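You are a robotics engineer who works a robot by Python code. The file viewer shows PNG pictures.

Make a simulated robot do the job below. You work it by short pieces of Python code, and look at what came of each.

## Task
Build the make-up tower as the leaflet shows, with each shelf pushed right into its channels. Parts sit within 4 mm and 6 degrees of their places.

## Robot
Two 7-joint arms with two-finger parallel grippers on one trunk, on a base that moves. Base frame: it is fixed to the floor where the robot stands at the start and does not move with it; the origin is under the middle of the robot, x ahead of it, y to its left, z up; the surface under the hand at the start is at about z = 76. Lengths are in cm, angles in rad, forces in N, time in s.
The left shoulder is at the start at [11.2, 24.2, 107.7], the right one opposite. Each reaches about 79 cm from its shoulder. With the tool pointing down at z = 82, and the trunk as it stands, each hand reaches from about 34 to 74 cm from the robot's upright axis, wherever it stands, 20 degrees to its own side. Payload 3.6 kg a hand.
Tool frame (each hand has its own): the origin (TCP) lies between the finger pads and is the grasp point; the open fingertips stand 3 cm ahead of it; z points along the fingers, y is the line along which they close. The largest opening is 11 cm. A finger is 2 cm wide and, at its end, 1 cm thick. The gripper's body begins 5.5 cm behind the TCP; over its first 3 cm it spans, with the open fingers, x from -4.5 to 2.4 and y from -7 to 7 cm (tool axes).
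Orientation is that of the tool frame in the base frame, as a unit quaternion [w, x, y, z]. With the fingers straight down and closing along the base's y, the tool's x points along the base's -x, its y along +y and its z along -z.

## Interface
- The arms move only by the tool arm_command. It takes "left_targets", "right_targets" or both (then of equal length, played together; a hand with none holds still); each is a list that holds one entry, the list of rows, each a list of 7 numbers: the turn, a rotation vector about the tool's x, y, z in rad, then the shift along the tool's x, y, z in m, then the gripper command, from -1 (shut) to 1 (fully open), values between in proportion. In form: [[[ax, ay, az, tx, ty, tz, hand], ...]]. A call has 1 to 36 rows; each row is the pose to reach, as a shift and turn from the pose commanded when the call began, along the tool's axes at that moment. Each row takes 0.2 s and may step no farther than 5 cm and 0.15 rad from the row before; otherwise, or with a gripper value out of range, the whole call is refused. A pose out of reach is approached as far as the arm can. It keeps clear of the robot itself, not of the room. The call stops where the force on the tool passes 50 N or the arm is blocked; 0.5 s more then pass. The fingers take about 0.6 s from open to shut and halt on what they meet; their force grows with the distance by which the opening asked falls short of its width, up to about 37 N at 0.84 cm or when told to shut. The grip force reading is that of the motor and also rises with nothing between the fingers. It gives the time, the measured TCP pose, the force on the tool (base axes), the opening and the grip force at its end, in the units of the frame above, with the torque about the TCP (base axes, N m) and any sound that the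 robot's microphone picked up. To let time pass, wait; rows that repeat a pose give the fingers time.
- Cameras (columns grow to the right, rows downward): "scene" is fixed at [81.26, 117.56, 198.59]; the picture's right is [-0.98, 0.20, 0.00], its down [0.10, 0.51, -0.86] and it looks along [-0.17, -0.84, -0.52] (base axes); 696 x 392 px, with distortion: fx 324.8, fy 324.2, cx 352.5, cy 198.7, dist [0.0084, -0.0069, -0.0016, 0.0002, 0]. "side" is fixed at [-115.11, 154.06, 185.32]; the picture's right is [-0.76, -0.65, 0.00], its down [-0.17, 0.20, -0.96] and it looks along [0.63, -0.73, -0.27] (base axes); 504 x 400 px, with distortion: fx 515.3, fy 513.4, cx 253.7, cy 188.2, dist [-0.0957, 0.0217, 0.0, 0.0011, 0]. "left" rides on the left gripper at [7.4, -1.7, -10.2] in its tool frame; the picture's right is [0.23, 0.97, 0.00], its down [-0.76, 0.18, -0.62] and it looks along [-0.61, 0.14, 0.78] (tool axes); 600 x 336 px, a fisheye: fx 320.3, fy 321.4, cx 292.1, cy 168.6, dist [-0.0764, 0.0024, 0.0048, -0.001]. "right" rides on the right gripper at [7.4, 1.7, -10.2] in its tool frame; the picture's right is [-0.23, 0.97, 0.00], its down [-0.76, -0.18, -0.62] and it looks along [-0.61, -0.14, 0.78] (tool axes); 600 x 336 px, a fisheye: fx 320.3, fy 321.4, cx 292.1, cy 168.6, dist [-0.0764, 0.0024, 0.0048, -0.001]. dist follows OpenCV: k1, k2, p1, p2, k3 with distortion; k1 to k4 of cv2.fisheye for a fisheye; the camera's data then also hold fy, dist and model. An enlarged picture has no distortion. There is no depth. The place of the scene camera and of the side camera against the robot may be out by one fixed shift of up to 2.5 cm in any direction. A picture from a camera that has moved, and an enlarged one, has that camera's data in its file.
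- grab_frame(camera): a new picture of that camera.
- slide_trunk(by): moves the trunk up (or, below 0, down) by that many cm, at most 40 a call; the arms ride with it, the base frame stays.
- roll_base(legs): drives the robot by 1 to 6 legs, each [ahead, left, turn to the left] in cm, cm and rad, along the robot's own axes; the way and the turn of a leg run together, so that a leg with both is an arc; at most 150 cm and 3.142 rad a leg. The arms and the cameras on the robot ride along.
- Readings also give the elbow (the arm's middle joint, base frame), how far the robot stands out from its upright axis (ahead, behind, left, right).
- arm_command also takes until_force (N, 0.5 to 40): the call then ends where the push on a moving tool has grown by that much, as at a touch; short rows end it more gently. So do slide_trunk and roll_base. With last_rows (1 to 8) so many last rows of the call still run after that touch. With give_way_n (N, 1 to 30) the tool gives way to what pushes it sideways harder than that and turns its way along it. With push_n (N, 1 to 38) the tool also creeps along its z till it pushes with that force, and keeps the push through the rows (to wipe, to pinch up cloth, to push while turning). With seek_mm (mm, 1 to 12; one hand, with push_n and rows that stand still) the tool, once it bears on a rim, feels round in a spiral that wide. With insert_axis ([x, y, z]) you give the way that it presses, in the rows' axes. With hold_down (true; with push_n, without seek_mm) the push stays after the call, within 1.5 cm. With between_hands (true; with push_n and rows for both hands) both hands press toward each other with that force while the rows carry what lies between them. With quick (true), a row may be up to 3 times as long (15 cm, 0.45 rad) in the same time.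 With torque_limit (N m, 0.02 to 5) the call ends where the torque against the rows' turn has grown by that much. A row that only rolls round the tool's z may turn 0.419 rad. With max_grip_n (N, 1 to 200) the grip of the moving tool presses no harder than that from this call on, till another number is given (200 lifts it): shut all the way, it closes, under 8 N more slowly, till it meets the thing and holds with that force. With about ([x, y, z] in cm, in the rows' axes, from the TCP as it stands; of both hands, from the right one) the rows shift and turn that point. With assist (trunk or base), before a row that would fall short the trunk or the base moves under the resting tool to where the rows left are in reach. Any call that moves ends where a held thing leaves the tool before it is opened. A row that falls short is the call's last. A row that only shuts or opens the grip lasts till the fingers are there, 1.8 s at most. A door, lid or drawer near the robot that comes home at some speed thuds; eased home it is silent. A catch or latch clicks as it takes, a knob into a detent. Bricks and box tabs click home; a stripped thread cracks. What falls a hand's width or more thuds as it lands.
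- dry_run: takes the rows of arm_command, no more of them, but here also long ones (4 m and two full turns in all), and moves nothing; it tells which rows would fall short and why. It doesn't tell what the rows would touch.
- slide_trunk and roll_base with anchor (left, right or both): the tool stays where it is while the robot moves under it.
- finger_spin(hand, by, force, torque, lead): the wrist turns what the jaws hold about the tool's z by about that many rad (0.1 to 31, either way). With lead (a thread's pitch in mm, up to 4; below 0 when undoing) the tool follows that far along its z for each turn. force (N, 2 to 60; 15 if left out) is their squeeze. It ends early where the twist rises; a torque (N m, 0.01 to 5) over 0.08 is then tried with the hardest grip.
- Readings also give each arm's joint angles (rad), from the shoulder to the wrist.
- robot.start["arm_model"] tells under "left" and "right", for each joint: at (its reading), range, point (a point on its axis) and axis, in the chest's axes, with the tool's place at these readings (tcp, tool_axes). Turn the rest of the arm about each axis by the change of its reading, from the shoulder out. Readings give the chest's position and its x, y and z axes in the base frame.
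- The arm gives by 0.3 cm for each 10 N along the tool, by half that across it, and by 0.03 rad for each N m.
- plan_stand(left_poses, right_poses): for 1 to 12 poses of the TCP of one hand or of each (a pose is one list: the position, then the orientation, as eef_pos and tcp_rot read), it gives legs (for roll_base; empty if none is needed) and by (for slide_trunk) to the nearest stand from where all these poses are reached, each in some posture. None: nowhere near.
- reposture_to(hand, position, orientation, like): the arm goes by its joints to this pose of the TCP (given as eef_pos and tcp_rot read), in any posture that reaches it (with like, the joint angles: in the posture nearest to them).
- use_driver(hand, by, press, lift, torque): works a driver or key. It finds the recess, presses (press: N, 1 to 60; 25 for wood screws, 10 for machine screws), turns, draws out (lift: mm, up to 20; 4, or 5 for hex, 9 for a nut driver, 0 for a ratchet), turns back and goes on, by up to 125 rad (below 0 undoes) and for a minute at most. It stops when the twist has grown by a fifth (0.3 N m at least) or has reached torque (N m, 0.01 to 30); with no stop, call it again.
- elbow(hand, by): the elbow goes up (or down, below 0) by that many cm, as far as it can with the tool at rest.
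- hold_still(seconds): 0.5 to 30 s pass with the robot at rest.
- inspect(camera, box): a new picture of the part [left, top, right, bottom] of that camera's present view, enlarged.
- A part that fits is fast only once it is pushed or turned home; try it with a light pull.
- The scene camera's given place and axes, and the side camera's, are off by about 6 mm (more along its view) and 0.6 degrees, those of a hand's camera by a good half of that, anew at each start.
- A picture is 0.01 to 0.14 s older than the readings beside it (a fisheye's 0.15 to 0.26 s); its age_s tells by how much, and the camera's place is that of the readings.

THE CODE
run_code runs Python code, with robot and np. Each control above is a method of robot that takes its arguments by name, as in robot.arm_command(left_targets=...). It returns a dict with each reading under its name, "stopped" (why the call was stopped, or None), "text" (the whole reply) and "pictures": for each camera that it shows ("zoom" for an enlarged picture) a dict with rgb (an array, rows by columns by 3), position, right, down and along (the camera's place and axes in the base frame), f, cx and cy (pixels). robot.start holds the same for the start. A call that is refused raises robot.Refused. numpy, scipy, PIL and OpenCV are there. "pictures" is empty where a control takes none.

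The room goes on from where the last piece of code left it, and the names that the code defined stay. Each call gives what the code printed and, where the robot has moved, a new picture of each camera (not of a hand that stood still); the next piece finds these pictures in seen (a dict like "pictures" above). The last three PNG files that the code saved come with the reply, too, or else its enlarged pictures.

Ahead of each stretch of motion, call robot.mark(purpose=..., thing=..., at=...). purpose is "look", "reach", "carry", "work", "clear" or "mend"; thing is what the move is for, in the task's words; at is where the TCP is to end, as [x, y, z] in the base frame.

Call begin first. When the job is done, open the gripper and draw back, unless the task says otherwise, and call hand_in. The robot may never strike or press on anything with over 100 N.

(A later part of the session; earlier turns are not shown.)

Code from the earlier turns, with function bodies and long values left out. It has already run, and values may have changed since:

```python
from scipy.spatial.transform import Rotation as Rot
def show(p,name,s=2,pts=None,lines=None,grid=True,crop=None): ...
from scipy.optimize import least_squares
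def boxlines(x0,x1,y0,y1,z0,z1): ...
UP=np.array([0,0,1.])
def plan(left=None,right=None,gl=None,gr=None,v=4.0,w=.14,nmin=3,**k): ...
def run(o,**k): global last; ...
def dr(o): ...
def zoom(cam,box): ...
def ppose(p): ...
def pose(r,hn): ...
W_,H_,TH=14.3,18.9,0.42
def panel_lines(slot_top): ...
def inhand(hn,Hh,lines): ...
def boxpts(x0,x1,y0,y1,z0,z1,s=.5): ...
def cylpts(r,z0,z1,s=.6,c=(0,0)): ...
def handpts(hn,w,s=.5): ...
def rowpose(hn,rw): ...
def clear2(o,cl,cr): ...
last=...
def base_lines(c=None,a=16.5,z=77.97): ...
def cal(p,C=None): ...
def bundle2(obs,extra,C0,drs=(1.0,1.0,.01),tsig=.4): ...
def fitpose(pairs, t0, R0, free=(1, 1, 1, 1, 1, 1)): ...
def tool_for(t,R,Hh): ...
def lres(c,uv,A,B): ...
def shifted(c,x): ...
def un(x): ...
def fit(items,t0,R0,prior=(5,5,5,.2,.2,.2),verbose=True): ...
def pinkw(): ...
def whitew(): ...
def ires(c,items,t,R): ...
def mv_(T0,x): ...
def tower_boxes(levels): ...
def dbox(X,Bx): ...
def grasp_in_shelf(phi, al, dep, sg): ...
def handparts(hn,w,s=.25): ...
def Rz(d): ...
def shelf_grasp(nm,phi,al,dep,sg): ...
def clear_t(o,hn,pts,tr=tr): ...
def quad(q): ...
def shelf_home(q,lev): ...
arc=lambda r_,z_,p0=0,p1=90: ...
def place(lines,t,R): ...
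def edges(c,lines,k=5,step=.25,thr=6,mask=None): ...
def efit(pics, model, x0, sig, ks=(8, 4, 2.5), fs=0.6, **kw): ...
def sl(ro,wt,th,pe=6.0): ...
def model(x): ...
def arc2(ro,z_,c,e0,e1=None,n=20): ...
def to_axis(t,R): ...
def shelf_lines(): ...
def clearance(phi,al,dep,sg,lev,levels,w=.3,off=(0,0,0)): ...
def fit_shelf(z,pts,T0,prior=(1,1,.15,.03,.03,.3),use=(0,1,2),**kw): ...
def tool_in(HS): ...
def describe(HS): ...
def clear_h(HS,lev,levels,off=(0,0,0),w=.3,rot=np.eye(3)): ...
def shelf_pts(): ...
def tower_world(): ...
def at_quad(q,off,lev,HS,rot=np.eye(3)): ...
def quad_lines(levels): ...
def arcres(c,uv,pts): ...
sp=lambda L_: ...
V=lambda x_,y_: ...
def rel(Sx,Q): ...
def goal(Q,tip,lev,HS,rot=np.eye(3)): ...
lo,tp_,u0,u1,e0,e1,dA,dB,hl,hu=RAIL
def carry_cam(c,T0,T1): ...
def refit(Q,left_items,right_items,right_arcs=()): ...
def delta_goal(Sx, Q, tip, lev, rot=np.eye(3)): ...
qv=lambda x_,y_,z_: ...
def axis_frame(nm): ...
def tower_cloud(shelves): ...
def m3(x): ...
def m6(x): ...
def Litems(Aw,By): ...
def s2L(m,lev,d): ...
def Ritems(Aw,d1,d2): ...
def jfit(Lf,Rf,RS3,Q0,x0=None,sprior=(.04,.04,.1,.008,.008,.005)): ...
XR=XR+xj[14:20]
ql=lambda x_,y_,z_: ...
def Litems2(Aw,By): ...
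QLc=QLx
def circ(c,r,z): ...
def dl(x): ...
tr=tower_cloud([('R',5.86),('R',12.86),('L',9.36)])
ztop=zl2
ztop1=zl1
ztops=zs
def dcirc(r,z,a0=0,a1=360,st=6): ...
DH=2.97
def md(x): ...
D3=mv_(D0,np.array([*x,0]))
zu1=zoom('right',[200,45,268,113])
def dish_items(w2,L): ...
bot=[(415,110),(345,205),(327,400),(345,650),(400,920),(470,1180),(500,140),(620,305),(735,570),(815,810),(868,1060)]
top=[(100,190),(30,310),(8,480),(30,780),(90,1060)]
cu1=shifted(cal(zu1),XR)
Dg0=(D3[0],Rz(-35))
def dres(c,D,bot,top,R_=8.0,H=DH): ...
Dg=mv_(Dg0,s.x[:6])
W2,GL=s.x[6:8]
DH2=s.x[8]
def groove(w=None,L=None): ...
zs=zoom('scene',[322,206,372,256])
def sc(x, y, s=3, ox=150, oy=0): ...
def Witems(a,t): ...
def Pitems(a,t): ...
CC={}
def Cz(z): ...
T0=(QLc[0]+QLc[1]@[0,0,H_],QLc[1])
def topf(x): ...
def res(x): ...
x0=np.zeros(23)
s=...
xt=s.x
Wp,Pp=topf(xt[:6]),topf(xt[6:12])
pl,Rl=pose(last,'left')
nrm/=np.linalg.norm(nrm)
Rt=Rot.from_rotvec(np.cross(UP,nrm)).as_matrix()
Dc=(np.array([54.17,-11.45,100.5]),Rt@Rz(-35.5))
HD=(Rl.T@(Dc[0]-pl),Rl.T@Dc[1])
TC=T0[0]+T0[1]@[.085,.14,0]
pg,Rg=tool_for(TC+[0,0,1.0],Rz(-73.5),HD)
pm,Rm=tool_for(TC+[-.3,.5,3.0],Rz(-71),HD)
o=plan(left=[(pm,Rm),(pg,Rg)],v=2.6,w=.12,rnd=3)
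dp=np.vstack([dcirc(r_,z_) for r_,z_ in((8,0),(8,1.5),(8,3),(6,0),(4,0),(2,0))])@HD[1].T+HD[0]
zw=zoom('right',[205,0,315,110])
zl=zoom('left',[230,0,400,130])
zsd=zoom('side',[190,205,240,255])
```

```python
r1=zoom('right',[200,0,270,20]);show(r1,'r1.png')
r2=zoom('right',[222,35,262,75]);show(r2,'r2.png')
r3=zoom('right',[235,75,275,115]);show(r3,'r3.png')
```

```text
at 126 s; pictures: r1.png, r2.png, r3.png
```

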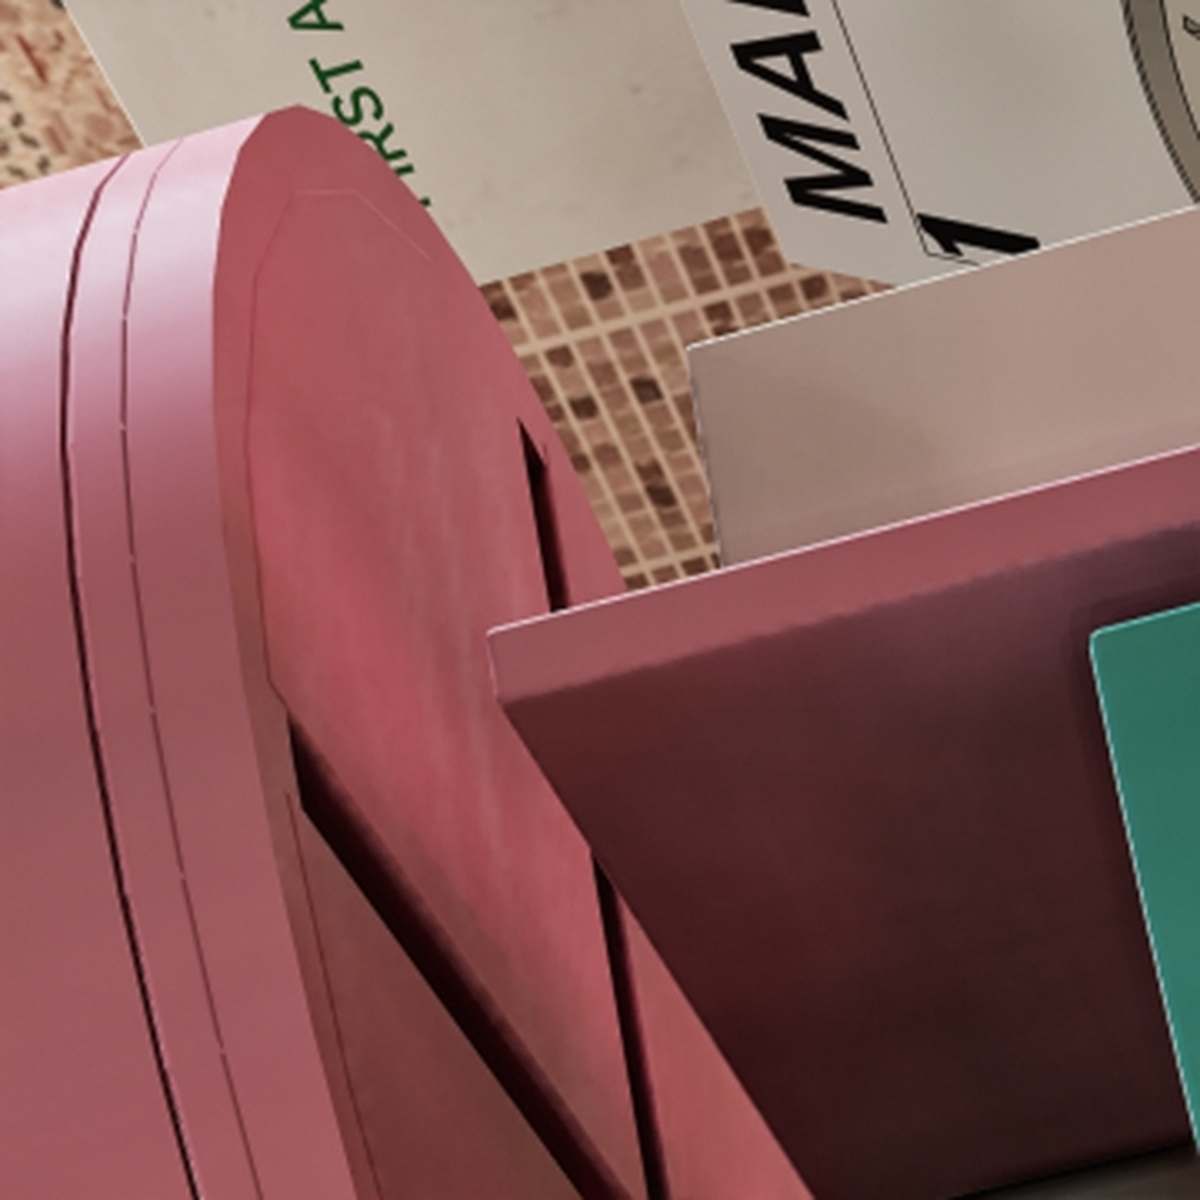

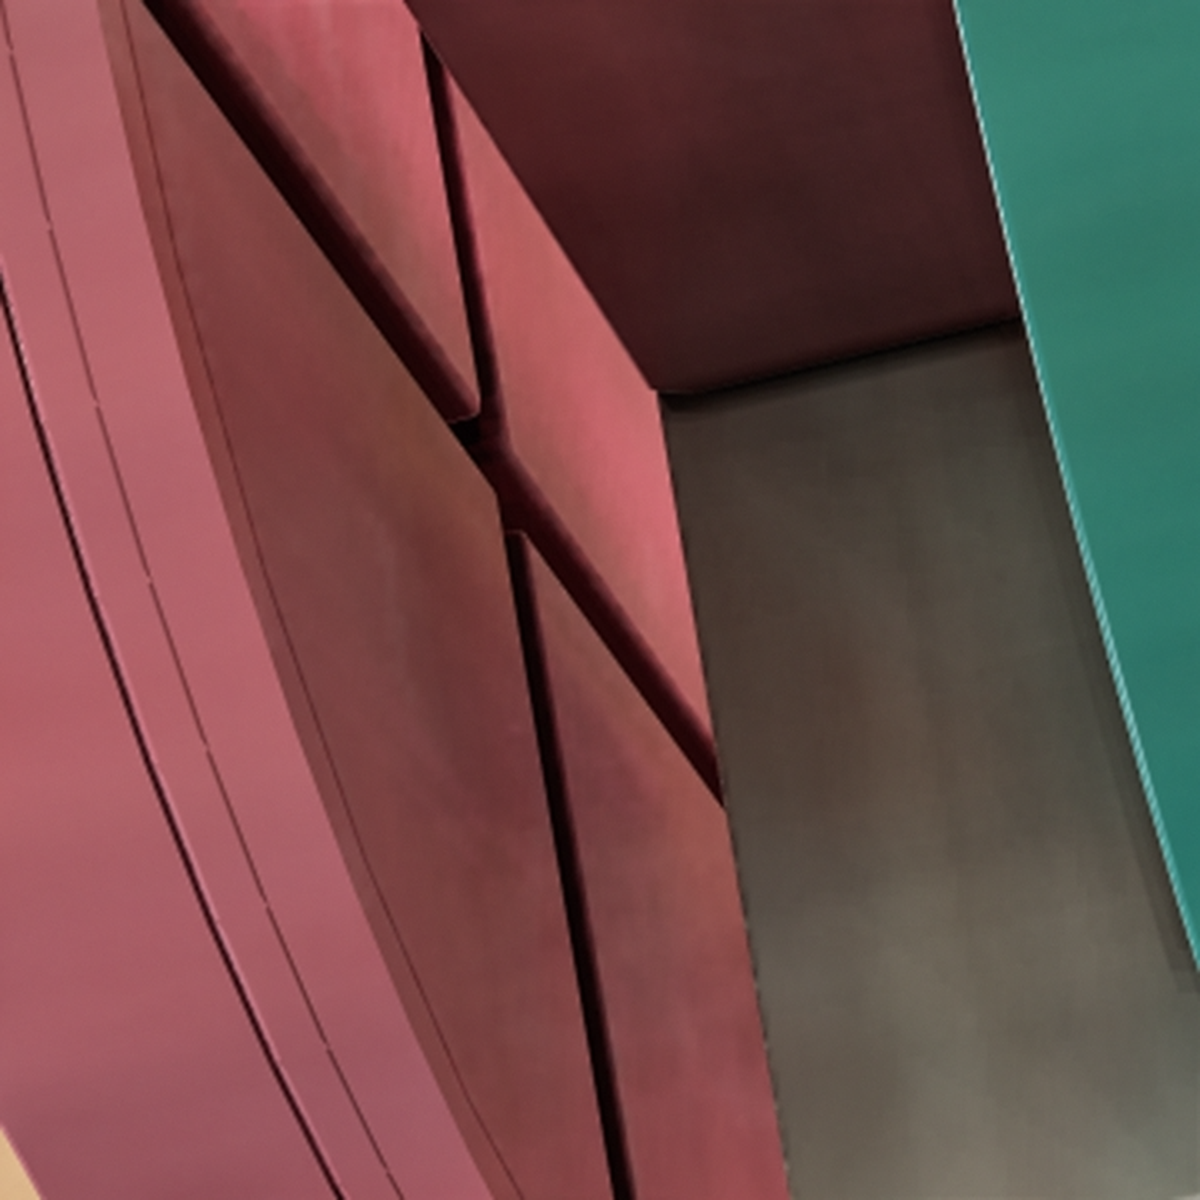

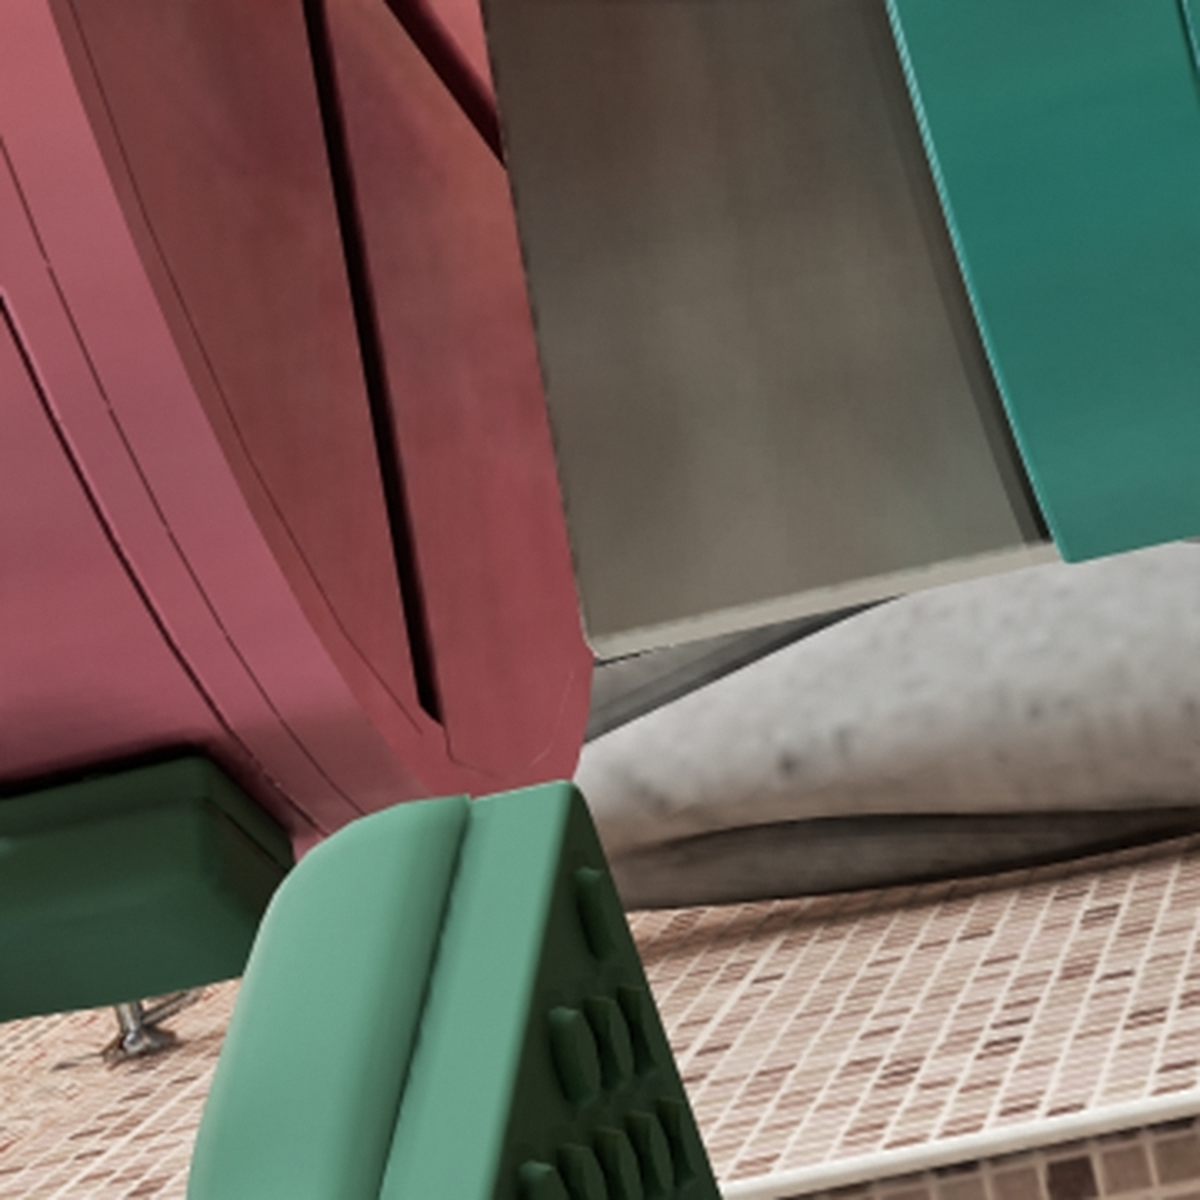

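```python
sd=zoom('side',[194,212,230,244]);show(sd,'sd.png',s=3,crop=(20,0,480,396))
zs=zoom('scene',[318,208,362,252]);show(zs,'zs0.png',s=3,crop=(150,0,550,390))
zd=zoom('left',[250,0,540,290]);show(zd,'zd.png')
```

```text
at 126 s; pictures: sd.png, zs0.png, zd.png
```

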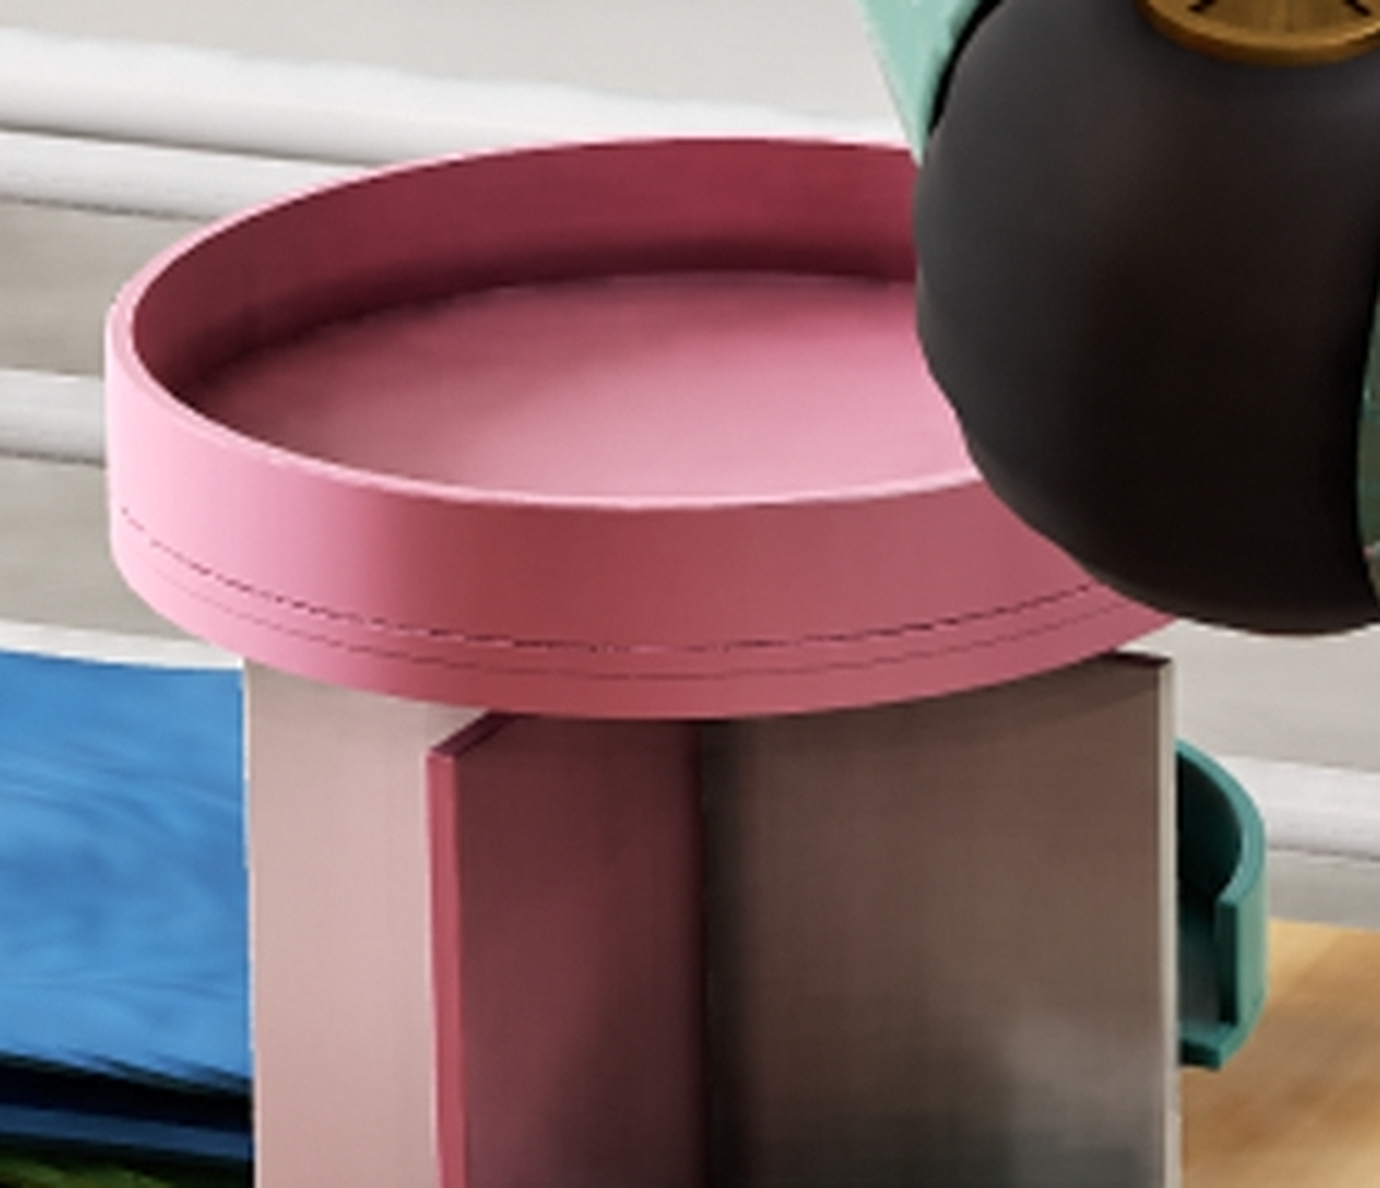

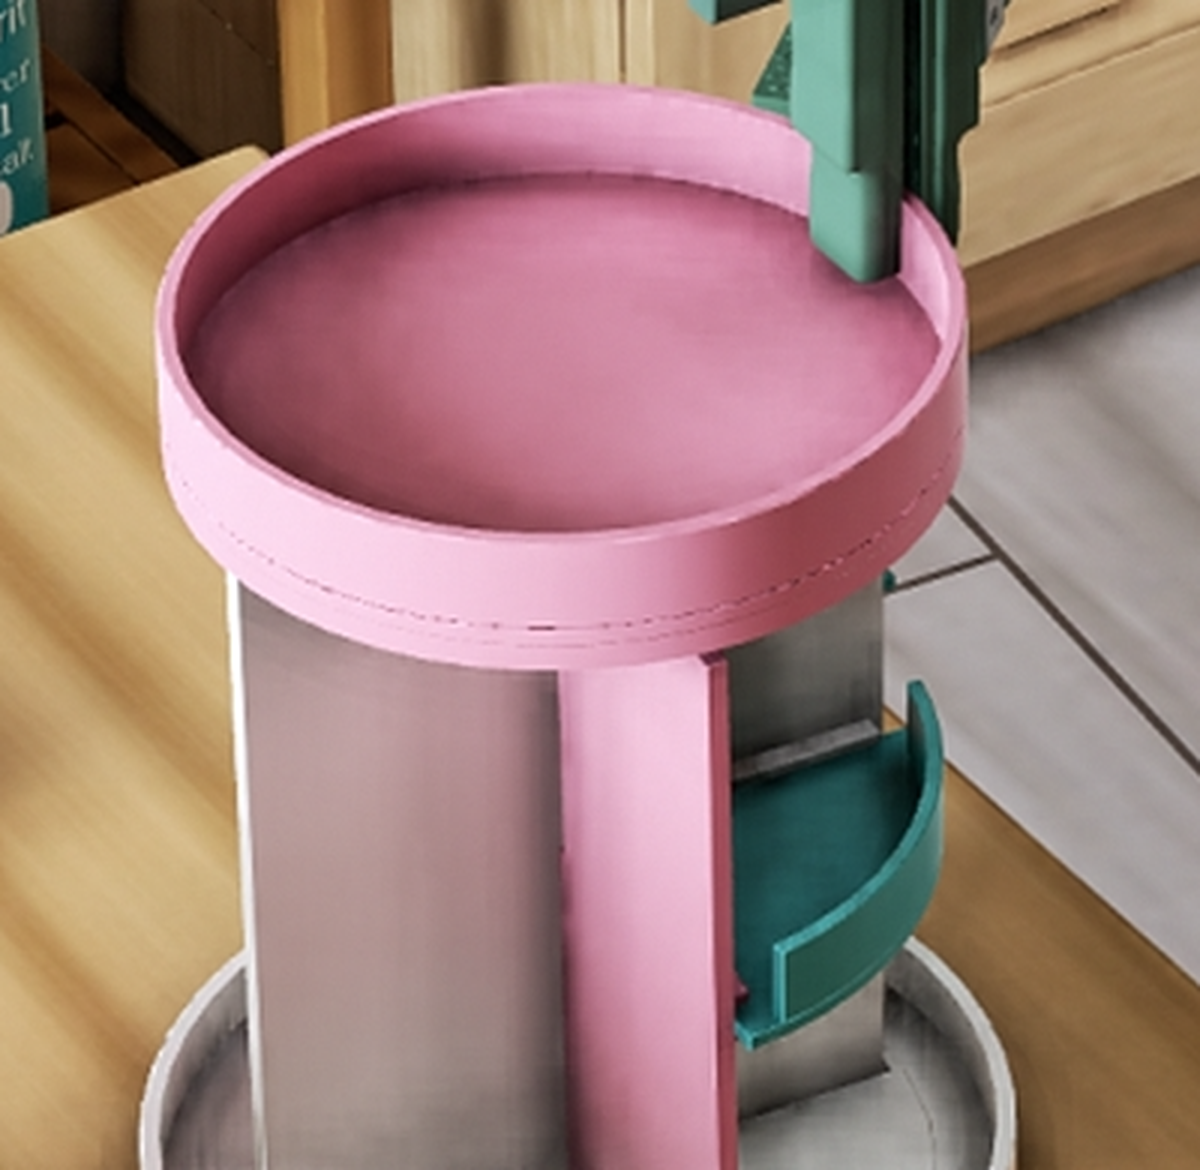

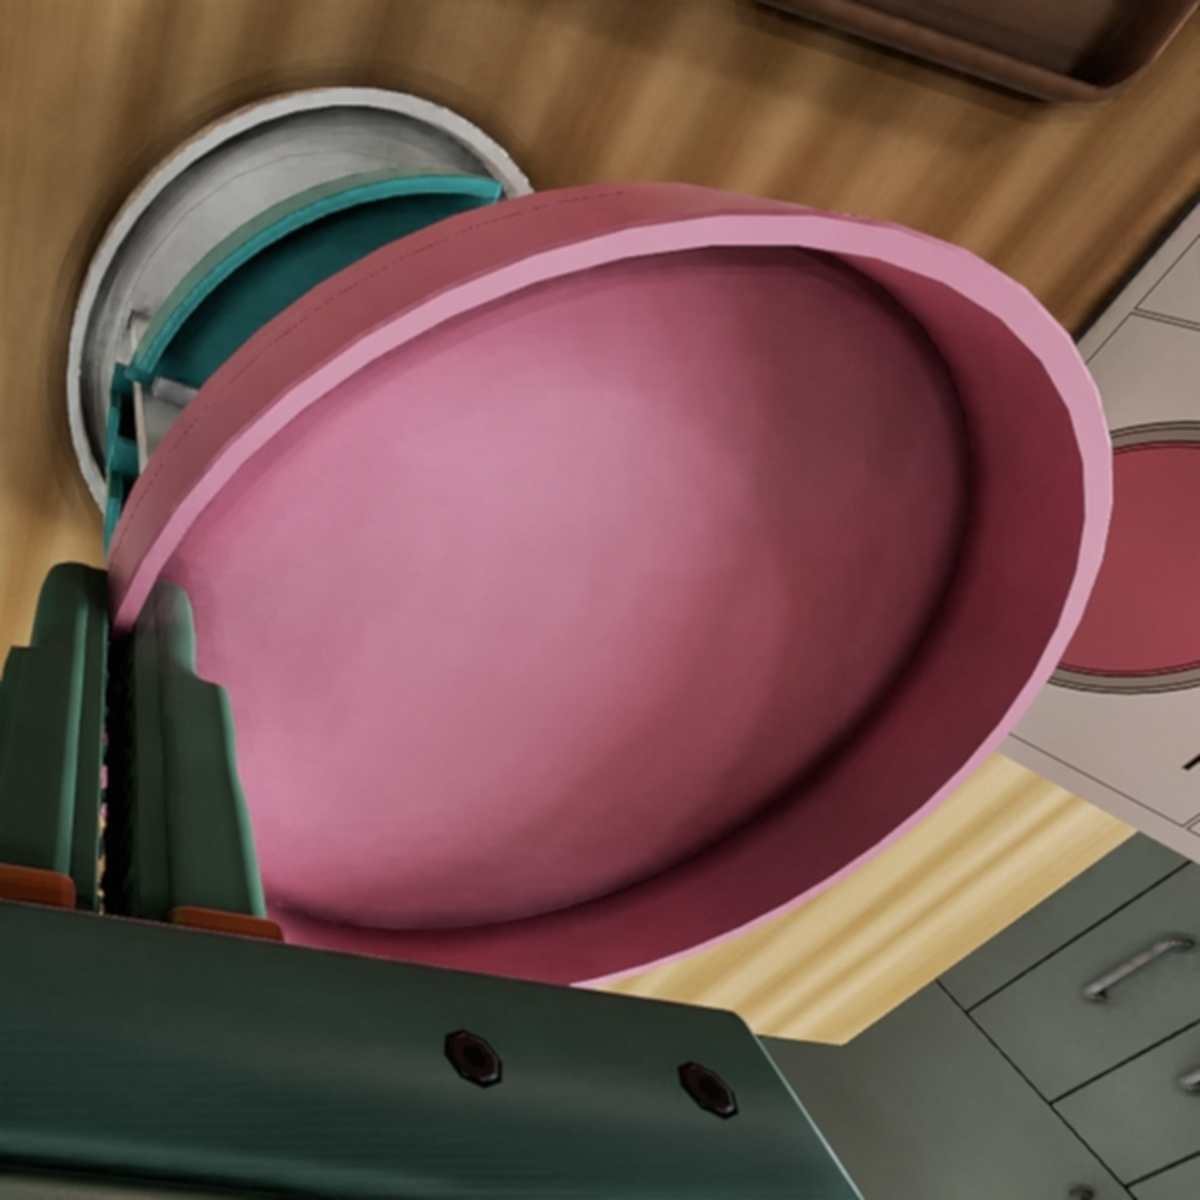

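```python
sdc=lambda x,y:sc(x,y,3,20,0)
def Gitems(w,L):
    xm=[[-w,-5,0],[-w,5,0]];xp=[[w,-5,0],[w,5,0]];ym=[[-5,-w,0],[5,-w,0]];yp=[[-5,w,0],[5,w,0]]
    return [(r1,[((288,716),[-L,-w,0]),((301,810),[-L,w,0]),((518,414),[-w,-L,0]),((545,460),[w,-L,0]),((552,610),*xm),((646,1198),*xm),((568,606),*xp),((666,1198),*xp),((586,1198),*yp),((632,1198),*ym)]),
     (r2,[((478,414),[-w,-w,0]),((497,492),[-w,w,0]),((510,445),[w,-w,0]),((525,532),[w,w,0]),((724,808),*yp),((716,752),*ym),((614,1198),*xm),((635,1198),*xp),((143,0),*yp)]),
     (r3,[((420,706),[-w,L,0]),((443,726),[w,L,0])])]
DA=[('R',r1,[(298,104),(240,150),(213,300),(222,520),(270,860),(350,1198),(365,140),(440,222),(520,360),(628,588)],[]),
('R',r2,[(100,0),(205,465),(320,820),(495,1198)],[(0,1122),(43,1198)]),('R',r3,[(50,0),(205,440),(345,670),(430,795),(593,680),(578,770)],[]),
('D',sd,[sdc(*p) for p in[(113,550),(660,719),(300,678),(1000,684),(1170,625)]],[sdc(*p) for p in[(105,335),(700,136),(400,171),(640,508),(300,467)]]),
('S',zs,[sc(*p) for p in[(545,668),(300,607),(800,615)]],[sc(*p) for p in[(158,320),(580,84),(968,320),(560,545),(300,138)]]),
('l',zl,[(384,935),(452,748),(590,548),(740,392),(880,285),(1030,198),(1198,125)],[(404,1070),(470,930),(555,800),(675,660),(825,525),(982,412),(1198,293)]),
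('l',zd,[],[(345,352),(520,261),(720,215),(900,226),(1030,292),(1100,400),(1112,500),(1080,625),(1000,745),(880,857),(740,940),(600,987)])]
def W2i(a,t):
    tp=[[-t,a,H_],[-t,-a,H_]]
    return [('R',r1,[((686,347),[-t,-a,H_]),((720,566),*tp),((1198,207),*V(-t,-a))]),('R',r2,[((660,400),*tp),((790,1198),*tp)]),('R',r3,[((585,641),[-t,a,H_]),((597,659),[t,a,H_]),((900,596),*V(t,a)),((484,0),*tp)]),
     ('D',sd,[(sdc(1159,673),[t,a,H_]),(sdc(1174,661),[-t,a,H_]),(sdc(244,670),*V(t,-a)),(sdc(255,1180),*V(t,-a)),(sdc(1181,1180),*V(-t,a))]),
     ('S',zs,[(sc(227,580),*V(-t,-a)),(sc(240,600),*V(t,-a)),(sc(883,620),*V(t,a))]),
     ('l',zl,[((442,385),*V(-t,a)),((464,720),*V(-t,a)),((453,365),*V(t,a)),((481,695),*V(t,a))])]
def P2i(a,t):
    n=[[-a,t,H_],[a,t,H_]]
    return [('R',r1,[((486,632),[-a,-t,H_]),((497,702),[-a,t,H_]),((812,1198),*n),((1198,446),*V(-a,-t))]),('R',r2,[((405,0),*n),((655,390),*n)]),
     ('D',sd,[(sdc(428,752),[a,-t,H_]),(sdc(457,760),[a,t,H_]),(sdc(440,1180),*V(a,-t)),(sdc(467,1180),*V(a,t))]),('S',zs,[(sc(709,668),[a,-t,H_]),(sc(726,661),[a,t,H_])])]
pl,Rl=pose(last,'left');DL0=(pl+Rl@HD[0],Rl@HD[1]@Rz(180))
WT_={'R':1,'l':.7,'D':2.2,'S':2.5}
def unp(x):
    cams={'R':XR+x[23:29],'S':np.r_[x[20:23],0,0,0],'D':np.r_[x[29:32],0,0,0],'l':x[32:38]}
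    return topf(x[:6]),topf(x[6:12]),mv_(DL0,x[38:44]),cams
def res2(x):
    Wp,Pp,D,cams=unp(x);a_,t_=x[12],x[13];r=list(res(x[:23]))
    for I,F in((W2i(a_,t_),Wp),(P2i(a_,t_),Pp)):
        for k,z,it in I:r+=list(WT_[k]*np.array(ires(shifted(Cz(z),cams[k]),it,*F)))
    for z,it in Gitems(x[44],x[45]):r+=ires(shifted(Cz(z),cams['R']),it,*D)
    for k,z,b_,t2 in DA:r+=list(WT_[k]*np.array(dres(shifted(Cz(z),cams[k]),D,b_,t2,x[46],x[47])))
    return np.array(r+list(x[23:29]/[.2,.2,.2,.004,.004,.004])+list(x[29:32]/1.)+list(x[32:38]/[.15,.15,.2,.004,.004,.004])+list(x[38:44]/[.5,.5,.5,.02,.02,.03]))
x0=np.r_[xt,np.zeros(21),.3,7.24,8.0,2.96]
xs=np.r_[[.1]*3,[.003]*3,[.1]*3,[.003]*3,.05,.01,[.1]*3,[.003]*3,[.1]*3,[.1]*3,[.003]*3,[.1]*3,[.1]*3,[.003]*3,[.1]*3,[.003]*3,.02,.05,.05,.05]
s=least_squares(res2,x0,loss='soft_l1',x_scale=xs,max_nfev=60);n0=len(res(xt));print(s.fun[n0:].round(1));print(s.x.round(3));xb=s.x
def report(x):
    Wp,Pp,D,cams=unp(x);a_=x[12]
    for nm,F,e in(('white far',Wp,[0,-a_,H_]),('white near',Wp,[0,a_,H_]),('pink right',Pp,[-a_,0,H_]),('pink left',Pp,[a_,0,H_])):
        print(nm,((F[0]+F[1]@e-D[0])@D[1]).round(3))
    print('dish up',D[1][:,2],'a',x[12],'t',x[13],'w,L,R,H',x[44:48])
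report(xb)
cov=np.linalg.inv(s.jac.T@s.jac)*1.5;A_=np.zeros((3,48));A_[:,38:41]=np.eye(3);A_[:,:3]=-np.eye(3);print('sd',np.sqrt(np.diag(A_@cov@A_.T)))
```

```text
[-2.3 -0.2  1.1 -0.3  2.3  1.  -0.9  0.9  1.1  0.5 -0.6  3.8 -0.4  5.7 -0.1  6.6  0.1 -2.4 -0.3 -0.2  2.2  0.5 -0.3  0.1 -0.4  0.1  0.8 -0.6  0.9
 -0.  -1.2 -0.5 -0.8 -3.3 -0.8 10.7  0.3  8.4  0.3 -2.  -2.9  0.   0.9  0.1 -0.4 -0.3  0.7  0.1  0.1 -0.5  0.9  2.3 -0.5  1.4  1.2  1.5 -1.1 -2.
  2.8  0.2 -0.3 -0.3  0.1  3.6 -1.1 -2.   0.7  2.2 -0.1 -0.2 -1.  -0.2 -0.2  0.5  0.7  0.  -0.  -0.1 -0.1  2.5  3.  -0.9  0.8 -0.9 -1.  -2.   2.4
  3.4 -1.6  0.8  0.  -2.1  4.8 -3.7  0.6 -0.2  0.4  0.1 -2.4 -3.5 -3.9 -3.1 -0.1  5.2  7.7  1.1  1.8 -4.6  0.5  0.1 -0.8  8.   0.7 -5.   2.3  0.8
 -1.6 -0.9 -2.1 -2.3 -1.9 -1.8  1.2  0.8  0.5  0.3  0.5  0.4  0.6  0.5  0.4  0.5 -0.2  0.3  1.5  1.2  0.  -0.  -1.  -1.5 -0.7 -1.   0.3 -0.   0.4
  0.9  0.6 -0.3  0.4  0.3 -2.2  1.3  0.3  0.1 -3.   0.3 -0.4  0.3  0.8  0.1 -0.3  0.2]
[-0.211  0.017  0.019  0.001  0.008  0.001 -0.122  0.063  0.012 -0.002  0.011 -0.003  7.163  0.234 -0.526  0.145 -0.192 -0.024  0.004  0.001  0.021
  0.208 -0.029 -0.2    0.063 -0.     0.002  0.004  0.002 -0.319  0.39   0.265 -0.337  0.191  0.067  0.    -0.012  0.001 -0.182  0.129  0.41   0.002
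 -0.006  0.005  0.317  7.237  7.977  2.917]
white far [-0.325 -7.22  -1.443]
white near [-0.301  7.106 -1.391]
pink right [-7.458 -0.118 -1.424]
pink left [ 6.869 -0.191 -1.425]
dish up [-0.002 -0.001  1.   ] a 7.163261243498041 t 0.23420507949730043 w,L,R,H [0.317 7.237 7.977 2.917]
sd [0.012 0.027 0.017]
at 126 s; pictures: none, as the robot has not moved
```

```python
def res(x):
    Wp,Pp=topf(x[:6]),topf(x[6:12]);a_,t_=x[12],x[13];r=[]
    for I,F in((Witems(a_,t_),Wp),(Pitems(a_,t_),Pp)):
        for z,it in I['L']:r+=ires(Cz(z),it,*F)
        for z,it in I['S']:r+=list(2.5*np.array(ires(shifted(Cz(z),np.r_[x[20:23],0,0,0]),it,*F)))
    db=(Wp[0]-Pp[0])
    return np.array(r+list(x[:12]/np.tile([.5,.5,.3,.02,.02,.03],2))+[(a_-7.15)/.05,(t_-.235)/.01]+list(x[14:20]/[.2,.2,.2,.004,.004,.004])+list(x[20:23]/.5)+[db[2]/.03]+list(db[:2]/.1))
x0=xb.copy();x0[14:20]=0
s=least_squares(res2,x0,loss='soft_l1',x_scale=xs,max_nfev=60);n0=len(res(xt));print(s.fun[:n0].round(1));print(s.fun[n0:].round(1));print(s.x.round(3));xb=s.x
report(xb)
def allines(x):
    Wp,Pp,D,cams=unp(x);a_,t_=x[12:14]
    return place(boxlines(-t_,t_,-a_,a_,.8,H_),*Wp)+place(boxlines(-a_,a_,-t_,t_,.8,H_),*Pp)+place(groove(x[44],x[45])+[dcirc(x[46],0),dcirc(x[46],x[47])],*D),cams
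```

```text
[ 0.4 -0.5 -0.2 -0.5 -0.  -1.2  2.7  0.2  4.4  0.1 -0.3  0.5 -1.7 -1.1  1.5  1.  -0.5  0.8  0.4 -0.7  0.4 -0.  -1.5 -0.8 -0.3  0.7  0.9  1.1  0.3
  0.4  0.8  1.3 -0.8  0.1  0.1  1.   0.5 -0.8  1.   0.2 -2.  -3.1 -1.4 -0.7 -0.2  0.7  2.8 -0.3  0.9  0.5  2.7 -2.7 -0.2  0.5 -0.8 -0.4  1.9 -0.4
  0.   0.   0.   0.4  0.  -0.2  0.1  0.  -0.2  0.6 -0.1  0.2  0.   0.  -0.   0.  -0.   0.  -0.   0.   0.4 -0.1 -0.2 -0.1  0.2]
[-1.9 -0.3  0.6 -0.1  2.   0.7 -0.6  0.7  1.4  0.3 -0.6  3.4 -0.5  5.7 -0.   6.6  0.1 -2.4 -0.3 -0.1  2.3  0.6 -0.3  0.1 -0.4  0.1  0.5 -0.8  0.6
  0.  -1.6 -0.3 -1.1 -3.8 -1.  10.3  0.2  7.9  0.2 -2.2 -3.1 -0.   0.9 -0.  -0.4 -0.3  0.7  0.1  0.1 -0.5  0.9  2.3 -0.5  1.4  1.2  1.5 -1.1 -2.
  2.7  0.2 -0.4 -0.3  0.1  3.6 -1.1 -2.   0.6  2.1 -0.1 -0.2 -1.  -0.2 -0.2  0.5  0.7 -0.  -0.  -0.1 -0.1  2.5  3.  -0.9  0.8 -0.9 -1.  -1.9  2.4
  3.4 -1.6  0.7  0.  -2.   4.8 -3.7  0.6 -0.1  0.4  0.  -2.4 -3.4 -4.  -3.4 -0.1  5.7  8.1  1.2  1.9 -4.4  0.5  0.3 -1.   8.   0.6 -4.7  2.3  0.7
 -1.6 -1.  -2.1 -2.3 -1.9 -1.9  1.1  0.8  0.5  0.3  0.5  0.4  0.7  0.5  0.4  0.6 -0.2  0.3  1.5  1.2  0.  -0.1 -1.  -1.5 -0.7 -1.1  0.4  0.1  0.2
  0.8  0.3 -0.3  0.3  0.2 -2.2  1.3  0.2 -0.  -3.1  0.3 -0.4  0.3  0.8  0.  -0.3  0.1]
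[-0.204  0.015  0.006  0.001  0.008  0.001 -0.118  0.064  0.012 -0.003  0.012 -0.003  7.161  0.235  0.    -0.     0.    -0.     0.    -0.     0.024
  0.195 -0.046 -0.221  0.082  0.026  0.001  0.003  0.001 -0.265  0.342  0.228 -0.33   0.193  0.049 -0.    -0.012  0.001 -0.176  0.13   0.402  0.001
 -0.007  0.004  0.317  7.233  7.974  2.916]
white far [-0.321 -7.218 -1.449]
white near [-0.309  7.104 -1.396]
pink right [-7.453 -0.12  -1.419]
pink left [ 6.869 -0.186 -1.415]
dish up [-0.002 -0.     1.   ] a 7.161230813311535 t 0.2354625975236719 w,L,R,H [0.317 7.233 7.974 2.916]
at 126 s; pictures: none, as the robot has not moved
```

```python
LL,cams=allines(xb)
show(shifted(Cz(sd),cams['D']),'sd.png',s=3,crop=(20,0,480,396),lines=LL)
show(shifted(Cz(zs),cams['S']),'zs0.png',s=3,crop=(150,0,550,390),lines=LL)
show(shifted(Cz(zl),cams['l']),'zl.png',lines=LL)
```

```text
at 126 s; pictures: sd.png, zs0.png, zl.png
```

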